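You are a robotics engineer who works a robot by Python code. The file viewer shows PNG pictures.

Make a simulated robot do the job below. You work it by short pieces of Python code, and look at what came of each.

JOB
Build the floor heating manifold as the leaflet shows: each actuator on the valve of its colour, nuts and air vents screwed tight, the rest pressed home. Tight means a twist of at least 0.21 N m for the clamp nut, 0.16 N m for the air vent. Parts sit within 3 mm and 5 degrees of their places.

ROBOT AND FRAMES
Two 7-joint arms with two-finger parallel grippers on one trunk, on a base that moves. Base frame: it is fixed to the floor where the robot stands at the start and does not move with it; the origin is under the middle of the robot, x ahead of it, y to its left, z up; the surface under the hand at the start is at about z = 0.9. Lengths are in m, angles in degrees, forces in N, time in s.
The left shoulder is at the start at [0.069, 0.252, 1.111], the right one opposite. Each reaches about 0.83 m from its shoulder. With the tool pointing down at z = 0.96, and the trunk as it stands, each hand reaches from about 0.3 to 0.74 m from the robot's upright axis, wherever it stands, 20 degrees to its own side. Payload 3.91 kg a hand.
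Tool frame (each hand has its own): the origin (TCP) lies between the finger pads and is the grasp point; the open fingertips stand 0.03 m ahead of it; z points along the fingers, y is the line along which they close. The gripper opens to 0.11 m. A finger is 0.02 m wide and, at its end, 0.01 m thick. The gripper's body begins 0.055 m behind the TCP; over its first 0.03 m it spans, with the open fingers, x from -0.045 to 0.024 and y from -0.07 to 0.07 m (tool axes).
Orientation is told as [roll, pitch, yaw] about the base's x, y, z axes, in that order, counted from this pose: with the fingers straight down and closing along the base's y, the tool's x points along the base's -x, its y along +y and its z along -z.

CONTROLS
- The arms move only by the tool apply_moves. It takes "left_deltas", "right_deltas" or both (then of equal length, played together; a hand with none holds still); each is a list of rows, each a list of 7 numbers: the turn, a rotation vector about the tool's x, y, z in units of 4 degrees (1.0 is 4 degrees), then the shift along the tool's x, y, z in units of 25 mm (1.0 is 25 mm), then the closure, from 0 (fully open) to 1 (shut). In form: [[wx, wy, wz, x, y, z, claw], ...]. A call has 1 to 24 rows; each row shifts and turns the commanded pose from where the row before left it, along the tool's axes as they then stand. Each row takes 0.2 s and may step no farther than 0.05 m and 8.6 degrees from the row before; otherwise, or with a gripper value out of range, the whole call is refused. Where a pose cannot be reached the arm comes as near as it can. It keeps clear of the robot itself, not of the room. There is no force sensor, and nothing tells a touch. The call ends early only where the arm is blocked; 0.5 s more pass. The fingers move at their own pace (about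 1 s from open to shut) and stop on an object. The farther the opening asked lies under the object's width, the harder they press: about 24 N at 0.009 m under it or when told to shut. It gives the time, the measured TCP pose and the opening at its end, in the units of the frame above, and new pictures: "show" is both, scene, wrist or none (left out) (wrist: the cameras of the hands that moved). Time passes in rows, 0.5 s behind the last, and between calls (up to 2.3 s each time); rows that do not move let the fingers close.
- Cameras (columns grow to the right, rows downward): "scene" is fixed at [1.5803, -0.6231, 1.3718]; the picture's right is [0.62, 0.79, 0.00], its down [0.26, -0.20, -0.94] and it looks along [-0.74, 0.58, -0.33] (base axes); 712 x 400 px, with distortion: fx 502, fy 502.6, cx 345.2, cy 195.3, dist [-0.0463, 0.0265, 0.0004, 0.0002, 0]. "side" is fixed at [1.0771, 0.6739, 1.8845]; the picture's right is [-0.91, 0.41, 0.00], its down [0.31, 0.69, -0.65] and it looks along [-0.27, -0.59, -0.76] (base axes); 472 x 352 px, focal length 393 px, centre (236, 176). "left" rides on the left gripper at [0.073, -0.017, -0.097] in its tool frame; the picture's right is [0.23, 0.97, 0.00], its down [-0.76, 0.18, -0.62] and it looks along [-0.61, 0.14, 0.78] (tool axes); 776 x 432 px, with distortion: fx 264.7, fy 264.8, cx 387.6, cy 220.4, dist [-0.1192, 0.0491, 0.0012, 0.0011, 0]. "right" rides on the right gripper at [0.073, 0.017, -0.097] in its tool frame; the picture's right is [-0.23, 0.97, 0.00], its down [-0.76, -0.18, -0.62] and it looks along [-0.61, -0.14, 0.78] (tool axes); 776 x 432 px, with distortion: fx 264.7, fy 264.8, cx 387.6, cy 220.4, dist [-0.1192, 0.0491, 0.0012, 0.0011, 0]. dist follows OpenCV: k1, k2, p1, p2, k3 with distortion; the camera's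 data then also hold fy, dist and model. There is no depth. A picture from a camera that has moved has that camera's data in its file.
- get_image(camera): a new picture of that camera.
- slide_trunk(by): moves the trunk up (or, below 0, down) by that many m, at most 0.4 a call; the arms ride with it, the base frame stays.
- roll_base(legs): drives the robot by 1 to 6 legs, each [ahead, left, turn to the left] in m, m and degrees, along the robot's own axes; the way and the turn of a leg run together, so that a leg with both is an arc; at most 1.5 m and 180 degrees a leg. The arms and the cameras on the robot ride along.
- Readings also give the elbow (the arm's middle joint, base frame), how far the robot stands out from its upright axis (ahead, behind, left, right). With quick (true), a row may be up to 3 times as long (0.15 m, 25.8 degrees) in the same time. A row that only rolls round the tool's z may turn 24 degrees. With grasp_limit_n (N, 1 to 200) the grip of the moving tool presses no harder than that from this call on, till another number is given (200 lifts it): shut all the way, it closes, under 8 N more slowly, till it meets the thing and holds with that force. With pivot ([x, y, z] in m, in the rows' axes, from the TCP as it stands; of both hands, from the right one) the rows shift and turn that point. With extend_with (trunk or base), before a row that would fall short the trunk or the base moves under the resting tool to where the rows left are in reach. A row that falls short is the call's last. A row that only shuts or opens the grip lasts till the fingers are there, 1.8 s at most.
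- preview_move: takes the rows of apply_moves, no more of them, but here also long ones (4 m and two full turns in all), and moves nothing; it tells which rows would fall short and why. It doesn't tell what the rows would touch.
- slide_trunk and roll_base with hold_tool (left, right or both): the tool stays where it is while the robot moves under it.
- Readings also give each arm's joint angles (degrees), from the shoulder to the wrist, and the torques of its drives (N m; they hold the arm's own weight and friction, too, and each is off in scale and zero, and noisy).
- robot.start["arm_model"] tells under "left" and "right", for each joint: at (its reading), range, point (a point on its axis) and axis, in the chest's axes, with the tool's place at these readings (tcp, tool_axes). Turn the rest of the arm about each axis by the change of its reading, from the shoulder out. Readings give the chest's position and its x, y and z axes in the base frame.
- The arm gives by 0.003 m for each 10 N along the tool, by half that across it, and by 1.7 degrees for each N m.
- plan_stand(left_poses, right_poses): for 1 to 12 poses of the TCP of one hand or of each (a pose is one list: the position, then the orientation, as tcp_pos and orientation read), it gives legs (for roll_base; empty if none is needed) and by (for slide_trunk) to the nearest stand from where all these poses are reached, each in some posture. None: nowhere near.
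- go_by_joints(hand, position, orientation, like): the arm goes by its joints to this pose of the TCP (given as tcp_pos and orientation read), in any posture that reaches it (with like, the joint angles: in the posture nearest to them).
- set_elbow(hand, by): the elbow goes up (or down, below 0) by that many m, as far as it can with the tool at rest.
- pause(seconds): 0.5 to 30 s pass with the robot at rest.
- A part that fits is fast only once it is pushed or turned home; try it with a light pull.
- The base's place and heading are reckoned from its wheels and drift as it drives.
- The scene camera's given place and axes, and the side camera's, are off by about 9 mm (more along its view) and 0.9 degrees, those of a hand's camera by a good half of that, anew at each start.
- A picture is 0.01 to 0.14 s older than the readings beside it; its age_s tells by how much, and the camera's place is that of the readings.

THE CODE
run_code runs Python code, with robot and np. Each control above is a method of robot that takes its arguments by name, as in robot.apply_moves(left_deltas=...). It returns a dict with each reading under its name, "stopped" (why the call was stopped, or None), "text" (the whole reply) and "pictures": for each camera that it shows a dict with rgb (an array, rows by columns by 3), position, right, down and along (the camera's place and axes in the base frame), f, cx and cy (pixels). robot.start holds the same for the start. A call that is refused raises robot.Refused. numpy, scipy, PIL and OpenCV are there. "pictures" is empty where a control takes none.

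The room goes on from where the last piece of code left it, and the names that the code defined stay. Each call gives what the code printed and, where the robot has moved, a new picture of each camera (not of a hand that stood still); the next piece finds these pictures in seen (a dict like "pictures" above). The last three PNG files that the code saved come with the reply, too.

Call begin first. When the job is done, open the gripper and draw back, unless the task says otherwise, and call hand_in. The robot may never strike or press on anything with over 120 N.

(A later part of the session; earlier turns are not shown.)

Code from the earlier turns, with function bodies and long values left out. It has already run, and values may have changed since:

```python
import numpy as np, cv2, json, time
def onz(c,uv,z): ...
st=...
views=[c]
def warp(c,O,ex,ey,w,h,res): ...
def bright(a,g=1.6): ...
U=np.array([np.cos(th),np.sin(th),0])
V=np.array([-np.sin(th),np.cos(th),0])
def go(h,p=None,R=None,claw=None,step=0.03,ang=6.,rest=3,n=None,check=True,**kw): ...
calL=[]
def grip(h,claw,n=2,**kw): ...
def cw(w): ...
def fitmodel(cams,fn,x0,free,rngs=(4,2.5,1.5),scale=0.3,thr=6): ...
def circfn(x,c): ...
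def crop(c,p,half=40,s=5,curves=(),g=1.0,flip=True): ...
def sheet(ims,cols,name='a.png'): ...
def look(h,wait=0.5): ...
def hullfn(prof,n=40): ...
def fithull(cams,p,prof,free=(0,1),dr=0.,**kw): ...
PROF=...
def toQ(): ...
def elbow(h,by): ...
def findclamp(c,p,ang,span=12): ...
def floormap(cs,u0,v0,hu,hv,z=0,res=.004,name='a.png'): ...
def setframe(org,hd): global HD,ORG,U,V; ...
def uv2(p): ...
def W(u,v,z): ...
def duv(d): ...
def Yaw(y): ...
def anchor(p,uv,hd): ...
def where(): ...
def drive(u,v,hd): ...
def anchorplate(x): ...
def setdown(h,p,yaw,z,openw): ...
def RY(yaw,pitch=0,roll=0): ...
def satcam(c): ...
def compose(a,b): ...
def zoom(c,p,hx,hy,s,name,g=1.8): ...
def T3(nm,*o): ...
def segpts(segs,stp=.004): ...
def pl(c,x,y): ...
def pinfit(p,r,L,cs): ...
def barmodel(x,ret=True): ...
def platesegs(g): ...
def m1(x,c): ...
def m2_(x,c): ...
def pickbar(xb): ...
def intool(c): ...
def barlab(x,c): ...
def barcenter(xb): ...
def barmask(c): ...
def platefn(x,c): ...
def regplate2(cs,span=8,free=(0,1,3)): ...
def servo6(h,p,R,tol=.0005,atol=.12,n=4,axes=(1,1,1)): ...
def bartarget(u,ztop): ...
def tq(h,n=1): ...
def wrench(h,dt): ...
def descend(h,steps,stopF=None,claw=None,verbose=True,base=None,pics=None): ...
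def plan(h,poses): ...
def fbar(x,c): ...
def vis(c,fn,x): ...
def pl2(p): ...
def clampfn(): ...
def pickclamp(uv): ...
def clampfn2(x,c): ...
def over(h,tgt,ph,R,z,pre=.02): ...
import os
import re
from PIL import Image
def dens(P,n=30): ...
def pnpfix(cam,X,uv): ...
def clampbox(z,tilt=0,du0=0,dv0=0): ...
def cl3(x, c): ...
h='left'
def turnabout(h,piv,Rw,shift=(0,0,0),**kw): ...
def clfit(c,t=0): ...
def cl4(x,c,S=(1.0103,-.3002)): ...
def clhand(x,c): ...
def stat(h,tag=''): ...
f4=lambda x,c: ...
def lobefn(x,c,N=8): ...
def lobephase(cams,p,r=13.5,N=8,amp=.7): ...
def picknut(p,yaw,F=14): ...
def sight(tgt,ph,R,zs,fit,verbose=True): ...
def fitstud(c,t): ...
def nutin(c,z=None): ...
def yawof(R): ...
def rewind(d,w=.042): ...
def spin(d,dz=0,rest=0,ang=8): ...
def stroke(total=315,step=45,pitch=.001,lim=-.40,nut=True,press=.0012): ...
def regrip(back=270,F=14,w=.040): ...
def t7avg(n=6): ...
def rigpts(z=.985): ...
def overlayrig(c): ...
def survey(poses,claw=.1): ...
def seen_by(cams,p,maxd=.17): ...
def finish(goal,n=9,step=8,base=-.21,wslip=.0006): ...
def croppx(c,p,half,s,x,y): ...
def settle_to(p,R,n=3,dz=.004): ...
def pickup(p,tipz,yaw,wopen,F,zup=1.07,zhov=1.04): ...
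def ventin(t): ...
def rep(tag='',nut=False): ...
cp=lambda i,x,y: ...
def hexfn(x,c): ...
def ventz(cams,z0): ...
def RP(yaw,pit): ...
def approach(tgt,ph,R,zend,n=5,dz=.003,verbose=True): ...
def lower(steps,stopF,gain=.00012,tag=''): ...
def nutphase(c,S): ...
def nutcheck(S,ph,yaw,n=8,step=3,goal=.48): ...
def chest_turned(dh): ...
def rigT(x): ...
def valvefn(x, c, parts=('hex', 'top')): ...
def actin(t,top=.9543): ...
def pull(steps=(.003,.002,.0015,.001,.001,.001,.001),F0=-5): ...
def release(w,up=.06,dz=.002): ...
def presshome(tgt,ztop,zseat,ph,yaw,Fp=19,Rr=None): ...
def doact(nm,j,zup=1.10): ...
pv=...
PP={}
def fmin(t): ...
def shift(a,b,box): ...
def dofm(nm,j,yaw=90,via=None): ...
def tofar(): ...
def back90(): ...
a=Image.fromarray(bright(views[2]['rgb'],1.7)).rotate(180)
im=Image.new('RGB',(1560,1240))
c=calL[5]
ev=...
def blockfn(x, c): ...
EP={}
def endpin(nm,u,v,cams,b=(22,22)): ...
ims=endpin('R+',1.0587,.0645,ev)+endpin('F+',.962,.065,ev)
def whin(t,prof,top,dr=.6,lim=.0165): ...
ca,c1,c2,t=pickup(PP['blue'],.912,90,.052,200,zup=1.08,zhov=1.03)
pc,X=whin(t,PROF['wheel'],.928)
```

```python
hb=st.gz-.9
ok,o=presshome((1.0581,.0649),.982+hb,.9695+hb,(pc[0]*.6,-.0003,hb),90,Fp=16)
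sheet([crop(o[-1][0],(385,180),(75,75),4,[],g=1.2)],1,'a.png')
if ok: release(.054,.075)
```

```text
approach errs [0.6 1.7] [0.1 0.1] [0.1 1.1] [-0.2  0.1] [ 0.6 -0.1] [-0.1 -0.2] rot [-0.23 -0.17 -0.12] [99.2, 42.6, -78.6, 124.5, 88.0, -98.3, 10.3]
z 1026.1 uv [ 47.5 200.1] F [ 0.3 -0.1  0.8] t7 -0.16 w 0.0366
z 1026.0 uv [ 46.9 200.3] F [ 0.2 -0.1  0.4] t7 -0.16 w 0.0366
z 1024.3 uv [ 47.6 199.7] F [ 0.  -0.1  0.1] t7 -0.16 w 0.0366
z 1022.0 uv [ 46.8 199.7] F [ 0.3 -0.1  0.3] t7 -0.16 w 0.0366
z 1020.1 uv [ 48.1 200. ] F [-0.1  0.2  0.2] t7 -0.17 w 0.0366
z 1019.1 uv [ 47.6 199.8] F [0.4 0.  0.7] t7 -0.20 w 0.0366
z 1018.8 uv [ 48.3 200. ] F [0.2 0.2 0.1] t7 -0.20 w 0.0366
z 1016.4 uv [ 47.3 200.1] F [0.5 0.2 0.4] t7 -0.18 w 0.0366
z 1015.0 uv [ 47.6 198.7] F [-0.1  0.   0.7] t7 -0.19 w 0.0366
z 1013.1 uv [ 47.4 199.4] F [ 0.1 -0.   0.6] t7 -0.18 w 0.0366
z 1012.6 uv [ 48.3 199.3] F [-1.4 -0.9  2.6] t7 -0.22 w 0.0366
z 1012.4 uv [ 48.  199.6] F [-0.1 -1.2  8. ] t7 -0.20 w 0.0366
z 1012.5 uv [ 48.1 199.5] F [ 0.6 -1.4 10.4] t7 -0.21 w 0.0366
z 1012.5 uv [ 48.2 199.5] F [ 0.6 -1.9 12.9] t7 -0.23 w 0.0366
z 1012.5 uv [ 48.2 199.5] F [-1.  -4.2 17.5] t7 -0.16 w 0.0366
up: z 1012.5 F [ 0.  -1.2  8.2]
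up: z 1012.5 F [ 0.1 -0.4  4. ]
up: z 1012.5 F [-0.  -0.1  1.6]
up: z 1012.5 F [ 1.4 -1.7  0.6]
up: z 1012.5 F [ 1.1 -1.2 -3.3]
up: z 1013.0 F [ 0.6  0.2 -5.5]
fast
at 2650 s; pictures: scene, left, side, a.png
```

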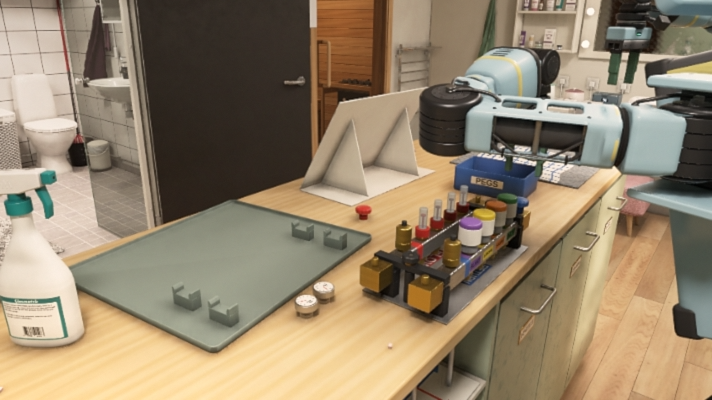

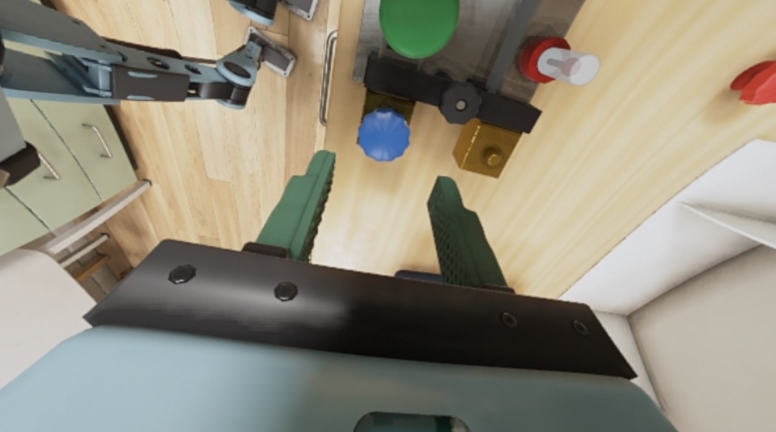

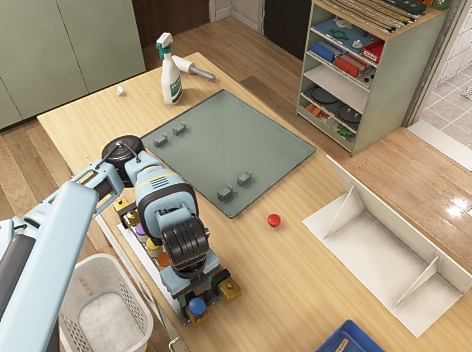

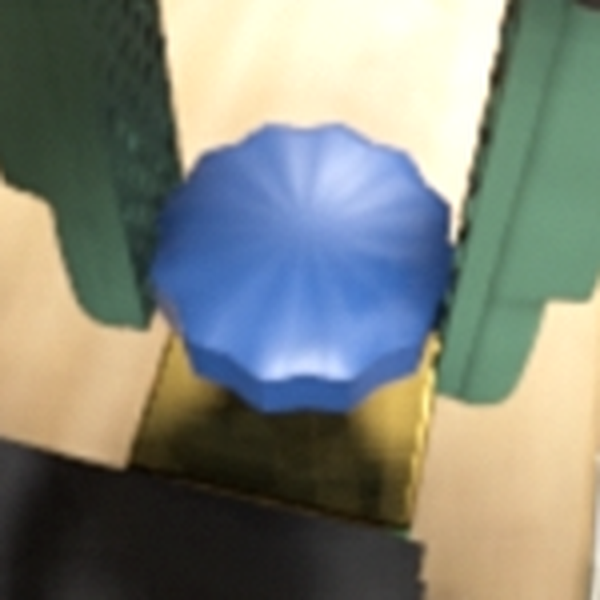

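```python
def moved(o,box=(330,95,440,150)):
    for i in range(len(o)-11,len(o)): print(i,round(o[i][1][2],1),'near',shift(o[len(o)-11][0],o[i][0],box),'far',shift(o[len(o)-11][0],o[i][0],(560,30,740,150)))
moved(o)
go(h,W(.85,.05,1.09),RY(90),rest=0); go(h,W(.75,-.03,1.05),RY(90),rest=0)
ca,c1,c2,t=pickup(PP['red'],.912,90,.052,200,zup=1.02,zhov=1.0); pc,X=whin(t,PROF['wheel'],.928)
sheet([crop(k,(385,190),(65,65),5,X,g=1.2) for k in (intool(c1),t)],2,'a.png')
```

```text
10 2.6 near [-0.  0.] far [ 0. -0.]
11 8.0 near [-0.96  0.08] far [0.08 0.08]
12 10.4 near [-0.92  0.06] far [0.12 0.06]
13 12.9 near [-0.02 -0.05] far [0.2  0.01]
14 17.5 near [-0.05 -0.04] far [-0.03 -0.04]
15 8.2 near [-0.02  0.04] far [0.28 0.01]
16 4.0 near [-0.    0.03] far [0.26 0.01]
17 1.6 near [-0.    0.04] far [0.23 0.04]
18 0.6 near [0.01 0.03] far [ 0.17 -0.03]
19 -3.3 near [-0.01  0.02] far [ 0.13 -0.04]
20 -5.5 near [0.01 0.04] far [ 0.21 -0.02]
settled: err [-1.6  0.7 -0.2] est [-0.6  0.3 -0.1] rot [ 0.11  0.04 -0.1 ] [98.7, 21.0, -77.9, 21.8, 78.8, -85.0, -70.6]
w 0.0367 0.0367 gz 0.9418922692097903
in hand [ 1.0169 -0.4348 13.8923  1.289 ] (26, 0.54)
at 2664 s; pictures: scene, left, side, a.png
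```

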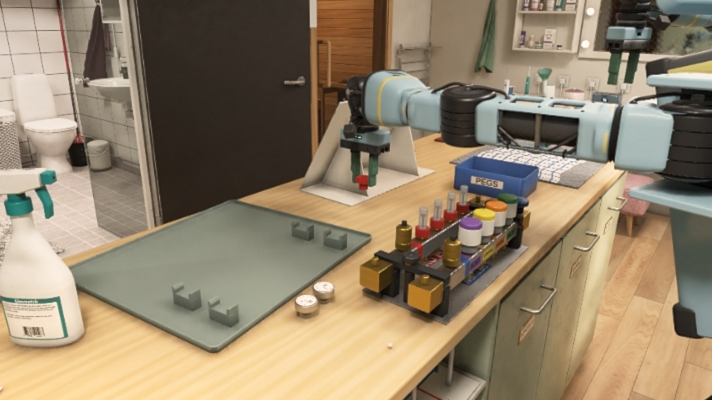

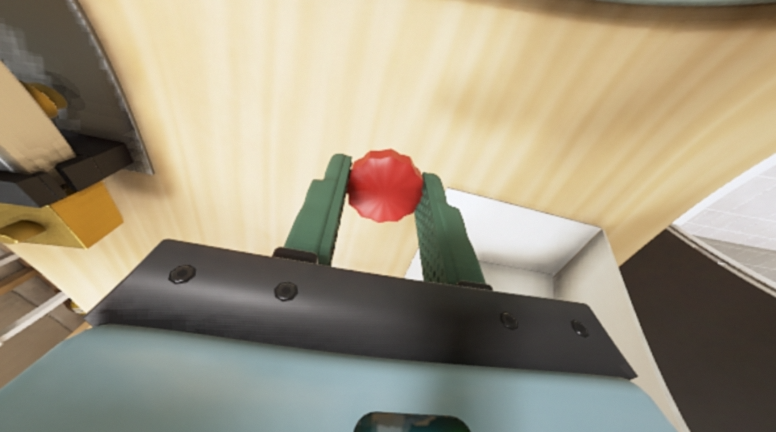

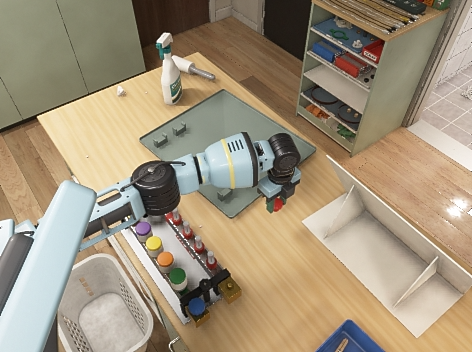

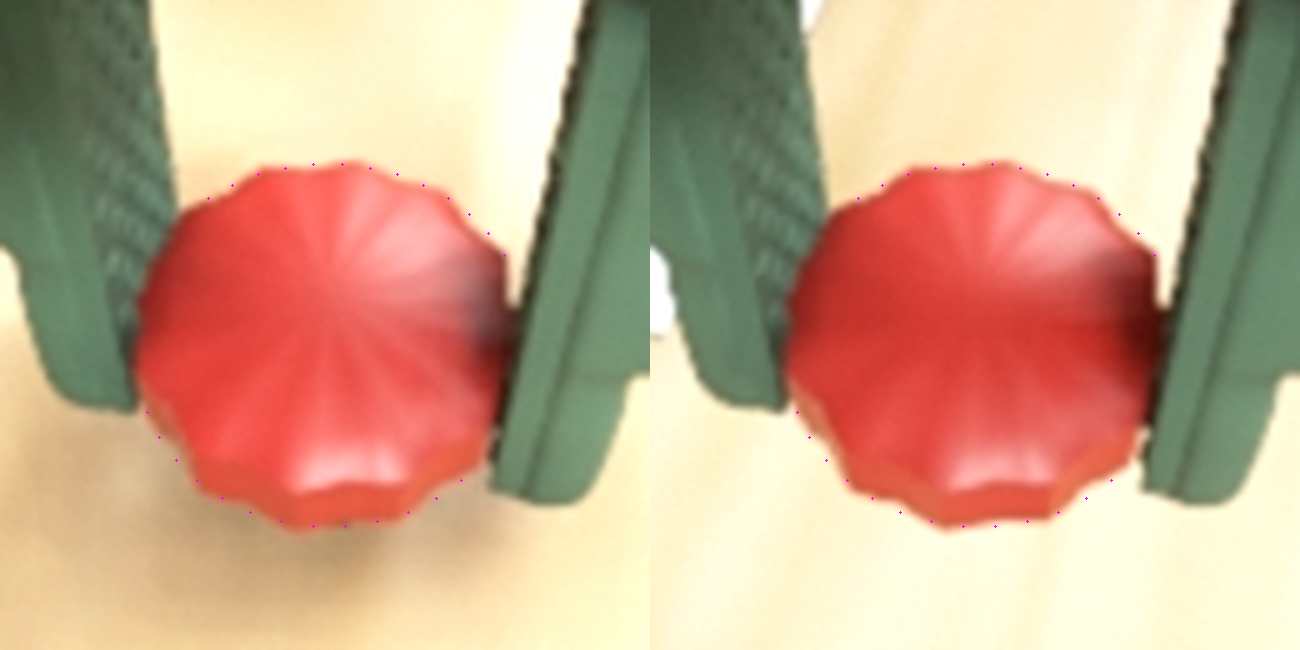

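```python
c=look(h); print(duv(c['tcp'][0]-W(0,0,0)),yawof(c['tcp'][1]),c['w'],c['q'],'cmd',duv(st.cmd[h][0]-W(0,0,0)),st.gz)
t=intool(c); pc,X=whin(t,PROF['wheel'],.928)
sheet([crop(t,(385,190),(65,65),5,X,g=1.2)],1,'a.png')
```

```text
[ 0.7187 -0.042   1.0182] 89.82905018065212 0.0367 [105.7, 24.5, -81.0, 28.7, 82.0, -91.9, -67.1] cmd [ 0.7186 -0.0436  1.02  ] 0.9418922692097903
in hand [ 0.9259 -0.3785 13.8923  1.3277] (26, 0.57)
at 2665 s; pictures: scene, side, a.png
```

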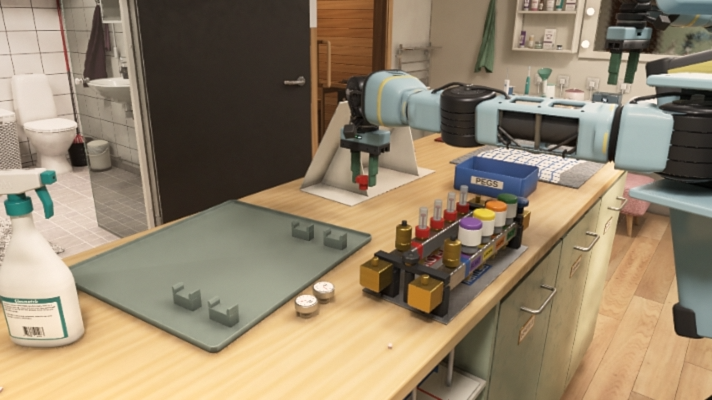

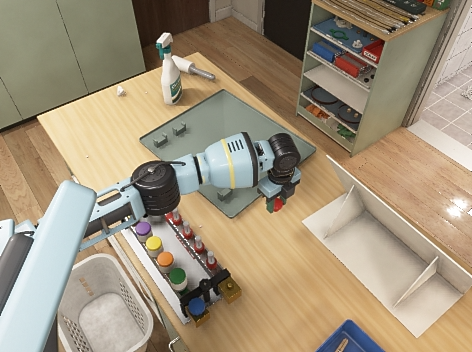

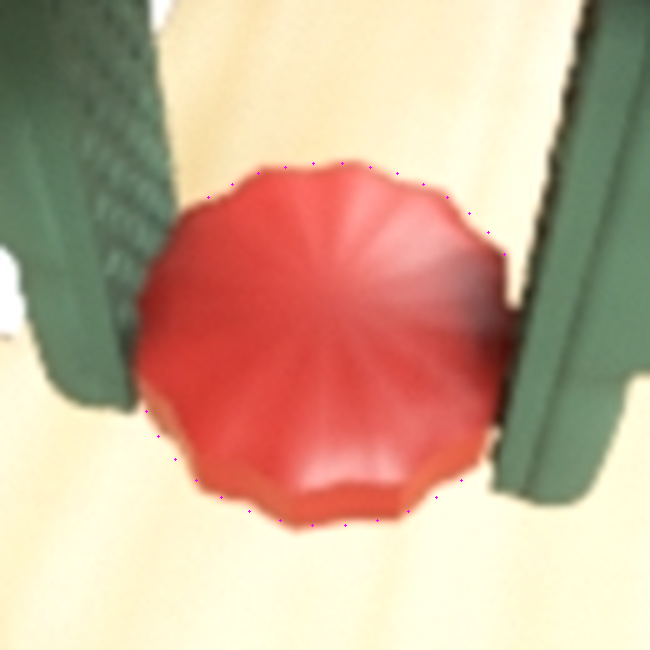

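```python
go(h,W(.80,.0,1.07),RY(90),rest=0); go(h,W(.88,.066,1.08),RY(90),rest=0)
hb=st.gz-.9
ok,o=presshome((.9617,.0654),.982+hb,.970+hb,(.0007,-.0003,hb),90,Fp=16)
sheet([crop(o[-1][0],(385,180),(75,75),4,[],g=1.2)],1,'a.png')
if ok: release(.052,.075)
```

```text
approach errs [0.2 2.2] [-0.6  1.2] [-1.8  0. ] [ 0.3 -0.8] [0.6 0.2] [ 1.1 -1.7] rot [ 0.11  0.03 -0.19] [101.5, 42.1, -80.1, 106.6, 86.7, -96.5, -7.1]
z 1026.0 uv [-47.9 200.4] F [0.  0.  0.5] t7 -0.22 w 0.0367
z 1024.2 uv [-47.8 201.8] F [0.3 0.6 3.2] t7 -0.19 w 0.0367
z 1022.3 uv [-47.8 201.2] F [-1.1  3.1  3.2] t7 -0.14 w 0.0367
z 1021.4 uv [-48.  202.1] F [-0.3  0.1  0.4] t7 -0.21 w 0.0367
z 1019.3 uv [-47.9 201.4] F [-0.1 -0.2  0.3] t7 -0.21 w 0.0367
z 1018.1 uv [-48.  201.8] F [ 0.2 -0.2  0.1] t7 -0.15 w 0.0367
z 1017.4 uv [-47.8 202.8] F [0.1 0.  0.3] t7 -0.20 w 0.0367
z 1015.2 uv [-48.7 201.4] F [0.9 1.6 0.9] t7 -0.15 w 0.0367
z 1014.3 uv [-48.4 201.5] F [0.9 3.2 1.5] t7 -0.21 w 0.0367
z 1011.4 uv [-48.2 202.4] F [0.4 0.6 0.7] t7 -0.20 w 0.0367
z 1011.4 uv [-47.6 203.3] F [ 0.2 -0.3  4.7] t7 -0.23 w 0.0367
z 1011.5 uv [-47.8 203.2] F [ 1.7 -0.   6.4] t7 -0.20 w 0.0367
z 1011.6 uv [-47.9 203.2] F [ 2.5 -0.5 10.9] t7 -0.22 w 0.0367
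z 1011.3 uv [-47.9 202.9] F [ 1.   1.5 12.1] t7 -0.14 w 0.0367
z 1011.3 uv [-47.9 202.8] F [ 1.3  0.3 16.3] t7 -0.21 w 0.0367
up: z 1011.4 F [ 0.6  1.5 11.1]
up: z 1011.4 F [-1.   1.2  5.3]
up: z 1011.4 F [-1.3  1.7  3.1]
up: z 1011.6 F [-2.   2.3  1.1]
up: z 1011.2 F [-2.2  3.2 -2.8]
up: z 1011.2 F [ 1.   2.3 -1.9]
up: z 1011.2 F [ 0.6  3.3 -6.4]
fast
at 2701 s; pictures: scene, left, side, a.png
```

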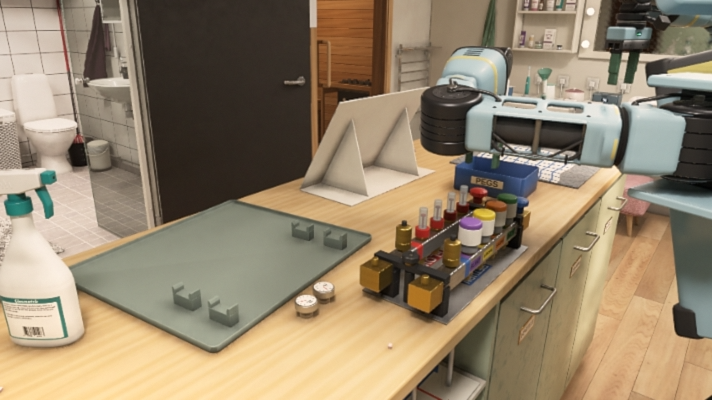

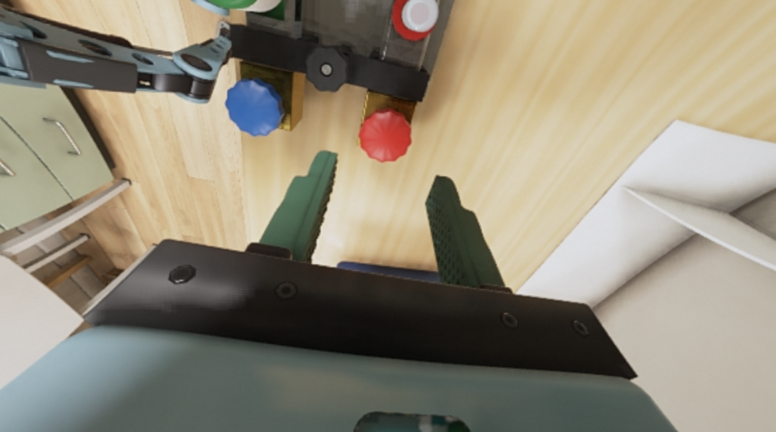

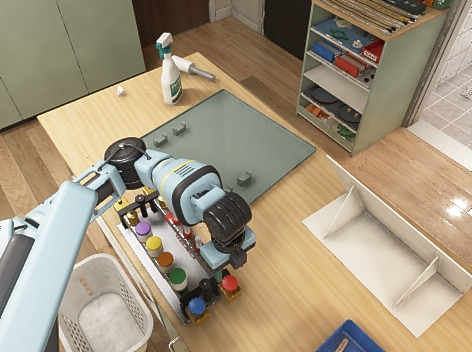

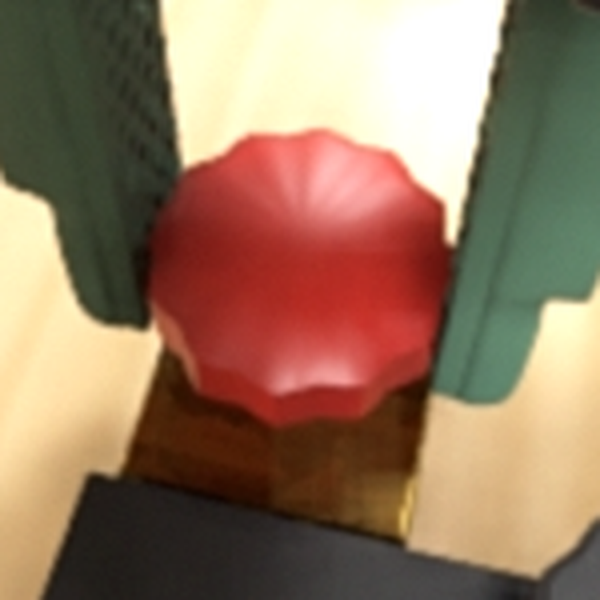

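```python
go(h,W(.90,0,1.11),RY(130),claw=cw(.1),rest=0,ang=8); go(h,W(.90,-.3,1.11),RY(180),rest=0,ang=8); go(h,W(.95,-.36,1.09),RY(180),rest=0)
ev2=survey([(.94,-.375,1.06,180),(1.03,-.375,1.06,180),(1.02,-.365,1.06,260),(.97,-.365,1.06,265),(1.0,-.37,1.06,130),(1.0,-.36,1.06,85)])
ims=endpin('R-',1.0583,-.335,ev2,(19,22))+endpin('F-',.9618,-.3345,ev2,(19,22)); sheet(ims,4,'a.png')
go(h,W(.88,-.40,1.05),RY(180),rest=0,ang=8)
tv=survey([(.86,-.43,1.0,180),(.89,-.43,1.0,265),(.875,-.40,1.01,215)],claw=.09)
def dial(c,p,res=.0001,half=.021): return warp(c,p+half*U+half*V,-V,-U,2*half,2*half,res)
ims=[]
for nm in('th1','th2'):
    cams=seen_by(tv+pv[7:],PP[nm],.12); p,_,q,cv=fithull(cams,PP[nm],PROF['th'],free=(0,1,2,3),rngs=(2,1.5)); print(nm,len(cams),duv(p-W(0,0,0)),q); PP[nm]=p
    for c in tv:
        p2,_,q,cv=fithull([c],p,PROF['th'],free=(0,1),rngs=(2,1.5)); ims.append(dial(c,p2))
sheet(ims,3,'b.png')
```

```text
R- 4 [1059.5122 -334.166   967.9212   19.8405   16.2883   22.      981.4731    5.0616] (324, 0.38)
F- 5 [ 961.1368 -333.8689  967.4864   20.2612   14.8229   22.      981.7167    5.4443] (414, 0.38)
th1 8 [ 0.8943 -0.3886  0.9257] (315, 0.48)
th2 6 [ 0.9009 -0.4401  0.9254] (239, 0.31)
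at 2730 s; pictures: scene, left, side, a.png, b.png
```

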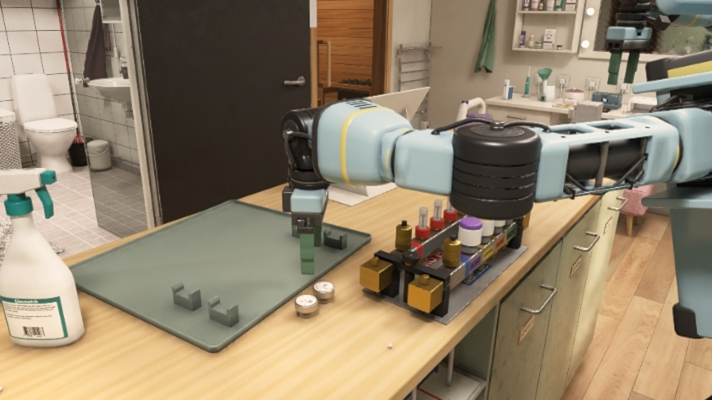

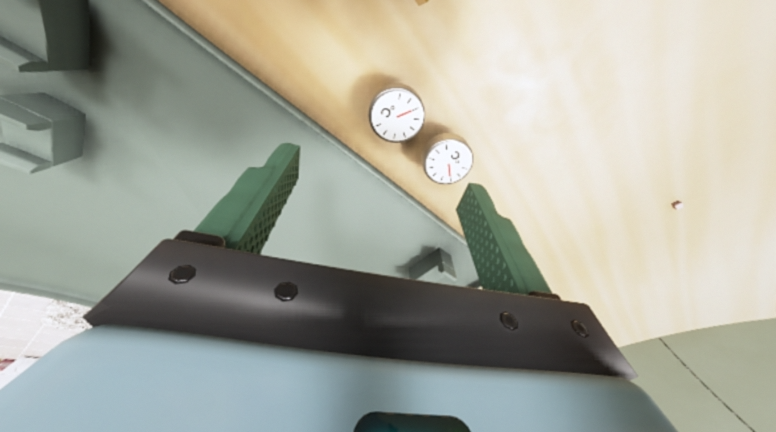

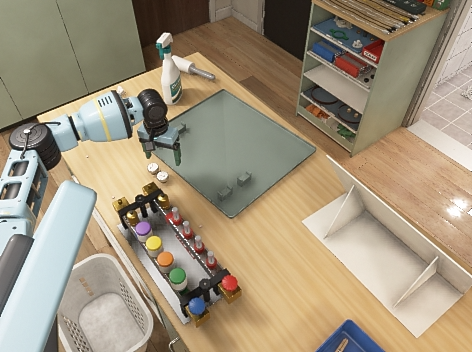

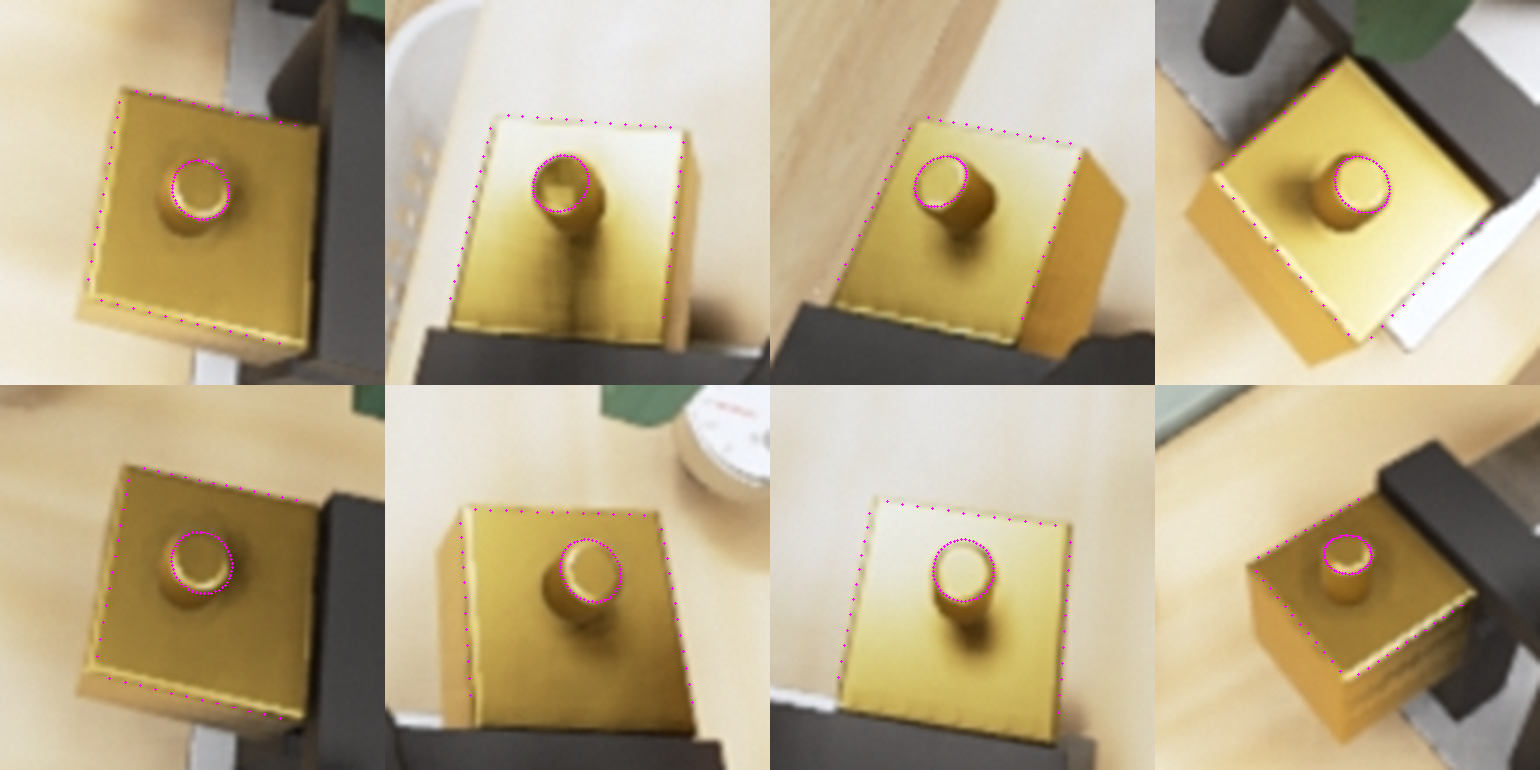

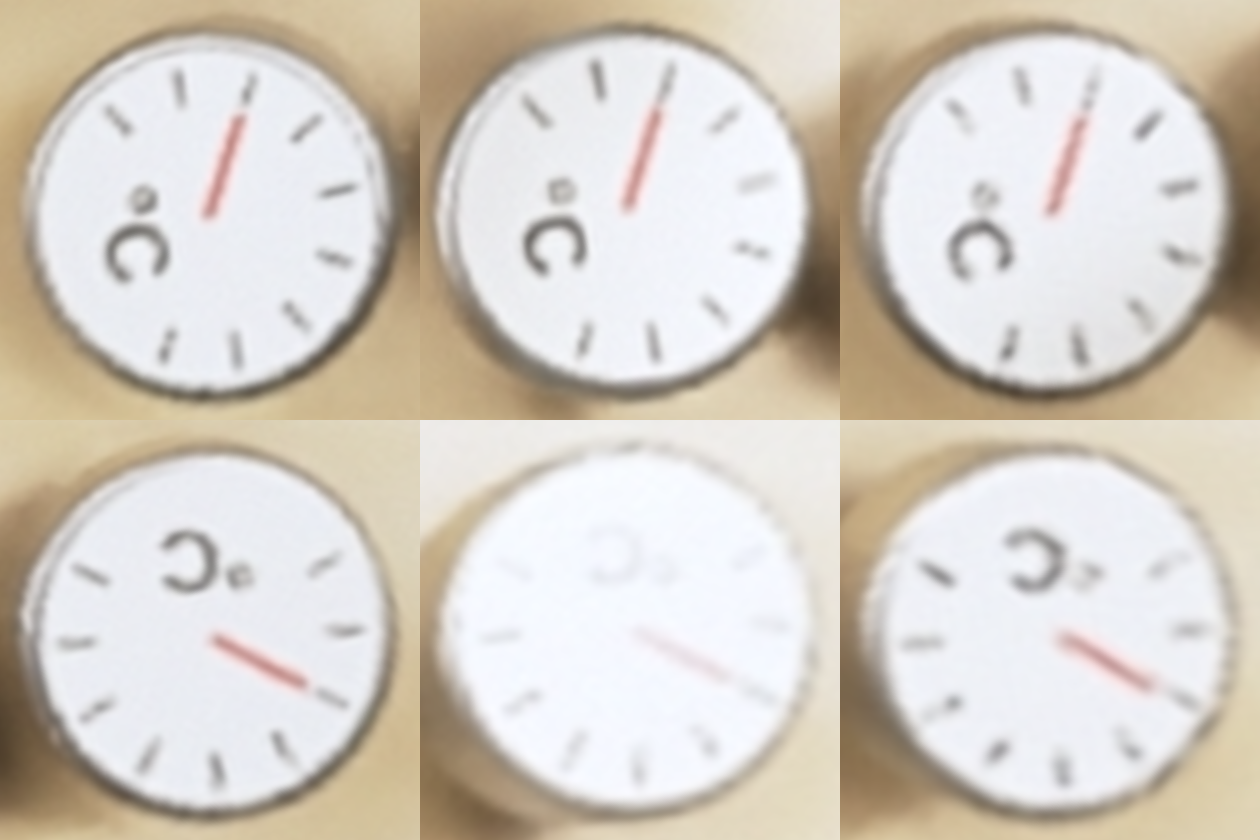

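```python
for nm,u,v in(('R-',1.0586,-.3348),('F-',.9619,-.3341)):
    cams=seen_by(ev2,W(u,v,.98),.13); x,q=fitmodel(cams,blockfn,[u*1000,v*1000,969.5,19.6,15.5,22,982.,5.],(0,1,4),rngs=(2.5,1.5,1.5)); print(nm,x,q); EP[nm]=(x[0]/1000,x[1]/1000)
Ls=[dens([W(u,-.36,.913),W(u,-.48,.913)],50) for u in(.855,.865)]
sheet([crop(c,W(.875,-.42,.913),(90,70),4,Ls) for c in tv[:2]],2,'a.png')
```

```text
R- [1059.3969 -334.0824  969.5      19.6      15.003    22.      982.        5.    ] (324, 0.5)
F- [ 961.5983 -333.9867  969.5      19.6      15.0501   22.      982.        5.    ] (419, 0.41)
at 2730 s; pictures: a.png
```

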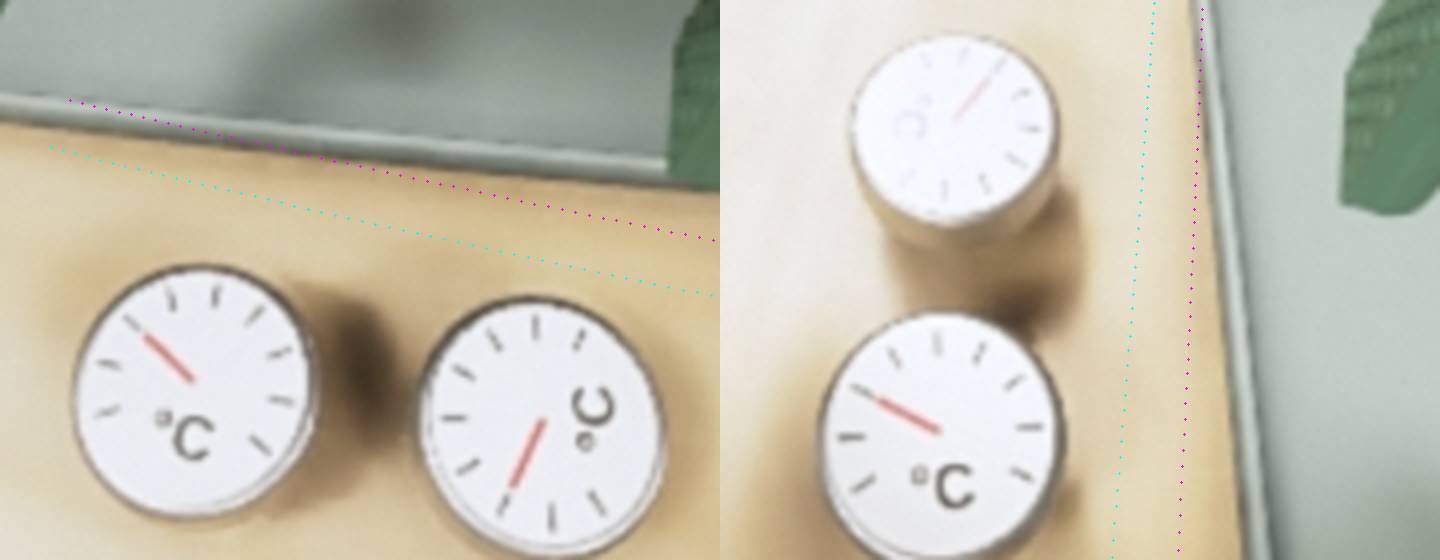

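```python
go(h,W(.89,-.43,1.05),RY(150),claw=cw(.05),rest=0,ang=8)
ca,c1,c2,t=pickup(PP['th2'],.912,90,.049,200,zup=1.09,zhov=1.02); pc,X=whin(t,PROF['th'],.9256,dr=.15,lim=.015)
def dialyaw(c,pw):
    """direction of the needle in the counter frame (the dial's top lies 60 degrees clockwise of it)"""
    im=dial(c,pw).astype(float); red=np.clip(im[...,0]-(im[...,1]+im[...,2])/2-8,0,None); yy,xx=np.mgrid[:420,:420]; red*=np.hypot(xx-210,yy-210)<125
    red[red<.4*red.max()]=0; w=red/red.sum(); mx,my=(w*xx).sum(),(w*yy).sum(); C=np.cov(np.stack([xx.ravel(),yy.ravel()]),aweights=w.ravel()); e=np.linalg.eigh(C)[1][:,1]; e*=np.sign(e@[mx-210,my-210])
    return (np.degrees(np.arctan2(-e[0],-e[1]))-60+180)%360-180
print('before',[round(dialyaw(c,PP['th2']),1) for c in (tv[0],tv[2])],[round(dialyaw(c,PP['th1']),1) for c in tv])
pw=c2['tcp'][0]+c2['tcp'][1]@pc; dy=dialyaw(c2,pw); print('held',dy,yawof(c2['tcp'][1]))
sheet([crop(k,(385,190),(65,65),5,X,g=1.) for k in (intool(c1),t)],2,'a.png')
```

```text
settled: err [ 0.4 -0.3 -0.2] est [ 0.4 -0.2  0. ] rot [-0.15 -0.16 -0.05] [78.3, 88.3, -73.2, 74.1, 92.6, -77.4, -85.4]
w 0.0363 0.0363 gz 0.9419156055067327
in hand [-0.8938 -0.6846 16.3156  0.9089] (23, 0.2)
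before [np.float64(-177.4), np.float64(179.7)] [np.float64(-77.7), np.float64(-77.2), np.float64(-77.7)]
held -176.71131929272042 89.97862284926734
at 2745 s; pictures: scene, left, side, a.png
```

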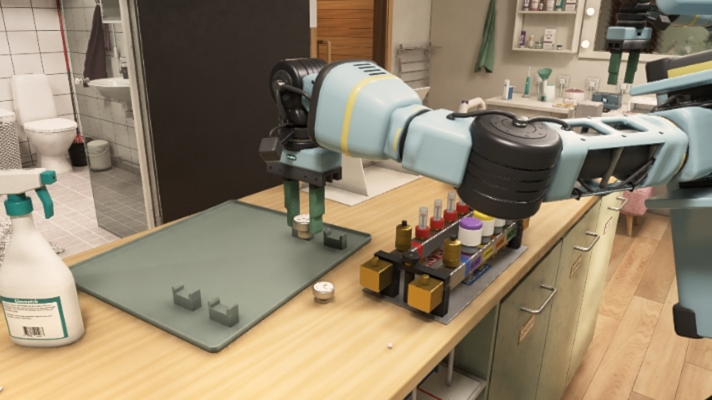

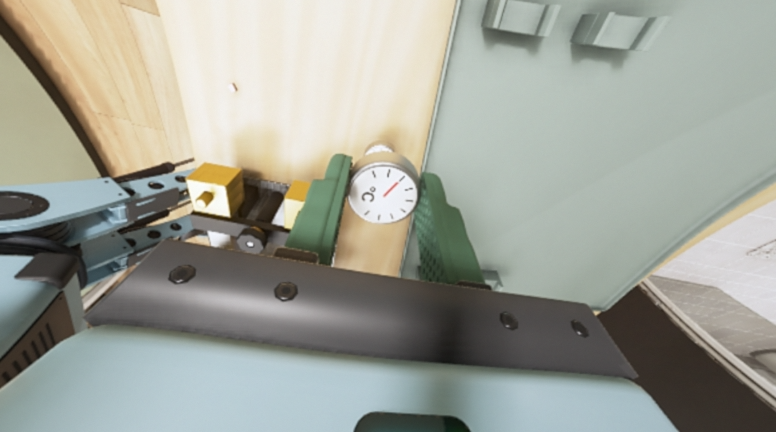

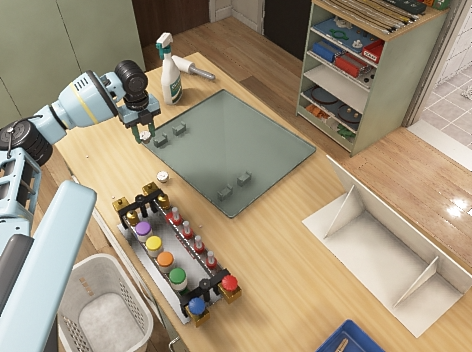

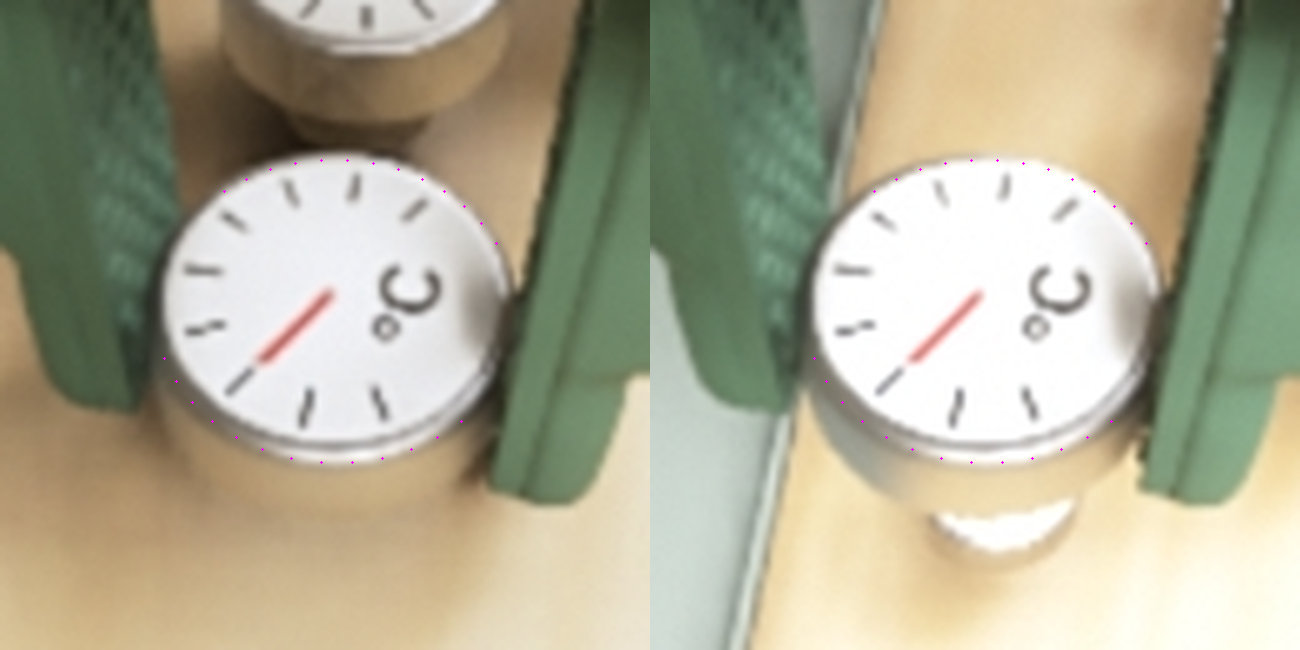

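```python
def dialc(t):
    t['mask']=np.full((432,776),255,np.uint8); p=onz(t,(383.4,195.6),st.gz-.9256); print('centre by needle',p*1000); return p
pn=dialc(t); xh=np.clip((pn[0]+pc[0]-.0002)/3,-.001,.001); print(xh)
hb=st.gz-.9
go(h,W(.95,-.42,1.09),RY(180),rest=0,ang=8); go(h,W(1.04,-.36,1.09),RY(266.7),rest=0,ang=8)
ok,o=presshome((1.0589,-.3344),.982+hb,.970+hb,(xh,-.0003,hb),266.7,Fp=16)
c=o[-1][0]; print('dial',dialyaw(c,c['tcp'][0]+c['tcp'][1]@pc))
sheet([crop(c,(385,180),(75,75),4,[],g=1.)],1,'a.png')
if ok: release(.051,.075)
```

```text
centre by needle [-1.3566 -0.0202 16.3156]
-0.000816787704291026
approach errs [1.  2.6] [-0.2 -0.1] [0.3 0.3] [0.1 0.3] [-0.8 -0.3] [-0.1  0.8] rot [-0.08  0.26 -0.14] [86.2, 114.2, -73.9, 125.0, 94.7, -81.6, 117.5]
z 1026.5 uv [  49.2 -198.7] F [0.5 0.1 0.5] t7 -0.18 w 0.0363
z 1024.7 uv [  50.3 -198.9] F [-0.   0.1  0.8] t7 -0.20 w 0.0363
z 1022.8 uv [  49.9 -198.6] F [-2.1 -1.3 -0.5] t7 -0.16 w 0.0363
z 1021.2 uv [  49.3 -199.2] F [-3.  -2.   3.1] t7 -0.18 w 0.0363
z 1021.0 uv [  48.9 -198.9] F [-2.1 -2.2  3.8] t7 -0.19 w 0.0363
z 1019.7 uv [  48.5 -199.1] F [ 0.  -0.5  5.5] t7 -0.17 w 0.0363
z 1017.7 uv [  49.2 -198.6] F [1.6 1.3 4.2] t7 -0.19 w 0.0363
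z 1017.7 uv [  48.8 -198.3] F [-0.9  1.1  7.5] t7 -0.20 w 0.0363
stopped high 1.0176806018911997
code185:6: RuntimeWarning: invalid value encountered in divide
  red[red<.4*red.max()]=0; w=red/red.sum(); mx,my=(w*xx).sum(),(w*yy).sum(); C=np.cov(np.stack([xx.ravel(),yy.ravel()]),aweights=w.ravel()); e=np.linalg.eigh(C)[1][:,1]; e*=np.sign(e@[mx-210,my-210])
dial nan
at 2768 s; pictures: scene, left, side, a.png
```

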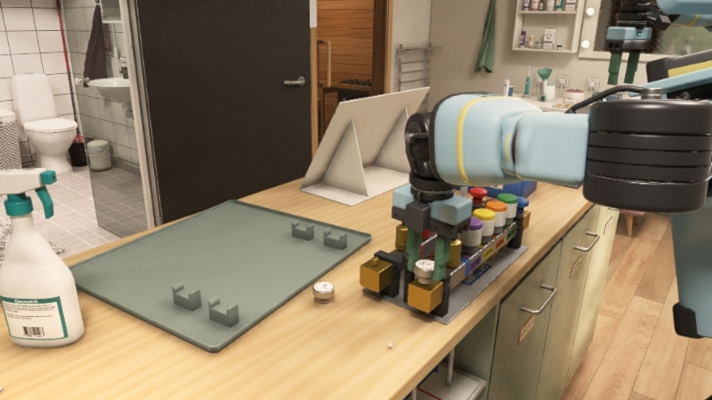

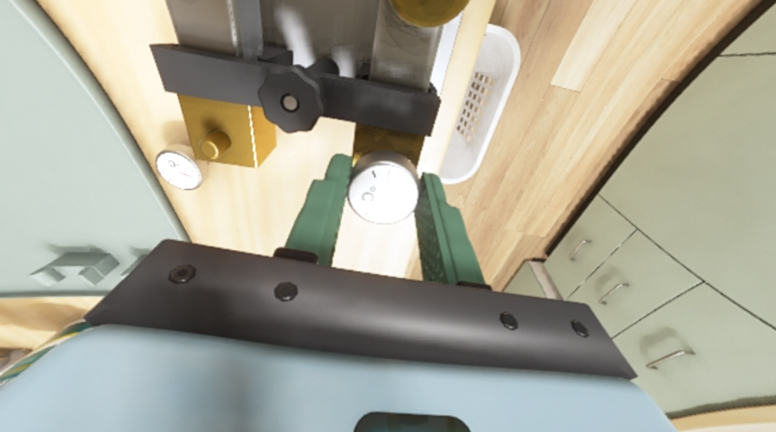

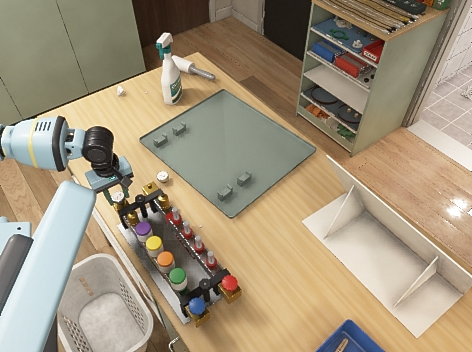

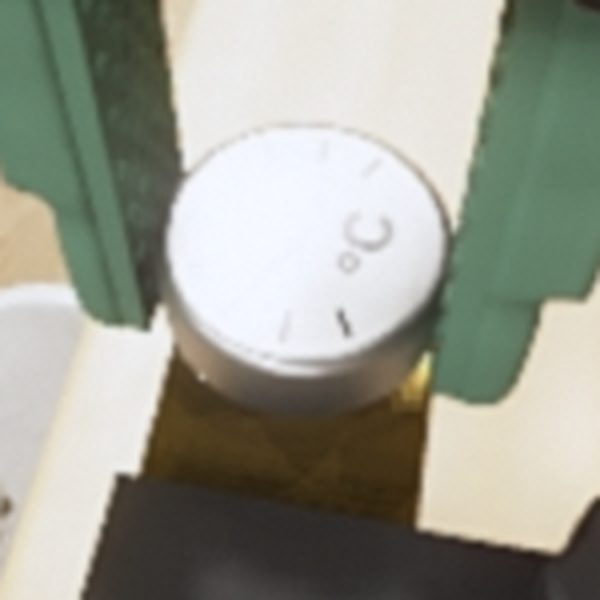

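```python
o2=lower([.001]*12,14)
print([ (round(F[2],1),shift(o[0][0],c,(355,150,415,225))) for c,F in o[::2]+o2[::2]])
sheet([crop(k[0],(385,180),(75,75),4,[],g=1.) for k in (o[0],o2[-1])],2,'a.png')
```

```text
z 1017.6 uv [  48.8 -198.3] F [-0.7  0.8  7.2] t7 -0.13 w 0.0363
z 1016.6 uv [  49.  -199.4] F [-0.8  0.7  9. ] t7 -0.18 w 0.0363
z 1016.5 uv [  48.9 -199.5] F [-0.5  0.6 10.3] t7 -0.21 w 0.0363
z 1015.6 uv [  49.5 -198.6] F [-0.3  0.4 12.7] t7 -0.17 w 0.0363
z 1015.3 uv [  49.8 -199. ] F [-0.7  0.4 14.3] t7 -0.18 w 0.0363
[(np.float64(0.5), array([-0., -0.], dtype=float32)), (np.float64(-0.5), array([-0.43, -0.25], dtype=float32)), (np.float64(3.8), array([-0.35, -0.23], dtype=float32)), (np.float64(4.2), array([-0.56, -0.45], dtype=float32)), (np.float64(7.2), array([-0.45, -0.29], dtype=float32)), (np.float64(10.3), array([-0.41, -0.57], dtype=float32)), (np.float64(14.3), array([-0.53, -0.84], dtype=float32))]
at 2773 s; pictures: scene, side, a.png
```

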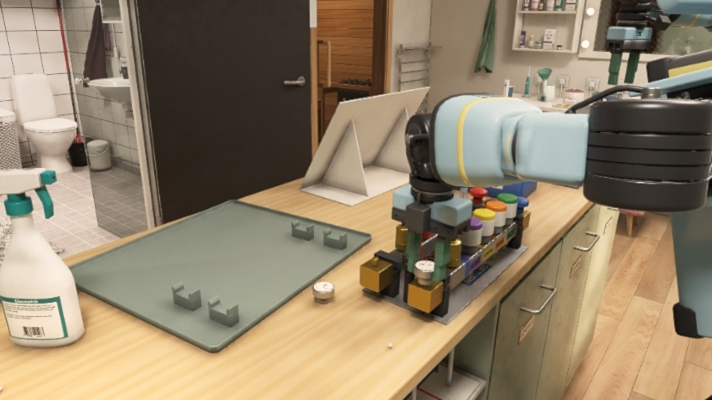

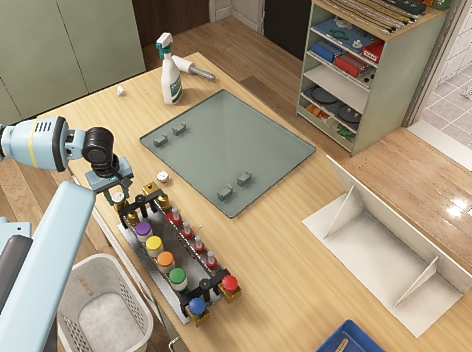

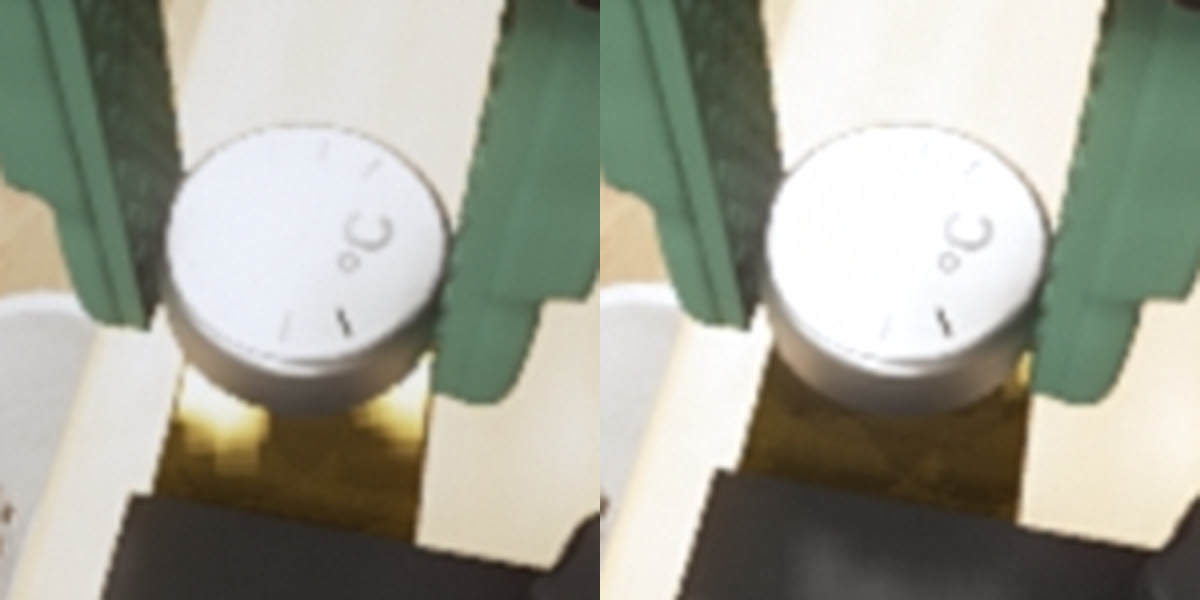

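```python
o3=pull((.002,.0015,.001,.001),F0=1.5)
c_a=look(h); grip(h,cw(.046)); c_b=look(h)
print(c_b['w'],c_a['tcp'][0][2],c_b['tcp'][0][2],'dial shift',shift(c_a,c_b,(362,160,408,222)),'world',shift(c_a,c_b,(160,30,330,130)))
sheet([crop(k,(385,180),(60,60),6,[],g=1.) for k in (c_a,c_b)],2,'a.png')
```

```text
up: z 1015.2 F [-1.5  0.8  7. ]
up: z 1015.2 F [-1.5  0.8  3.7]
up: z 1015.4 F [-2.1  1.3  1.5]
up: z 1015.4 F [-2.7  2.2 -0. ]
0.0465 1.0153648468660046 1.016026365089451 dial shift [-0.82 -1.69] world [-1.35 -2.27]
at 2778 s; pictures: scene, left, side, a.png
```

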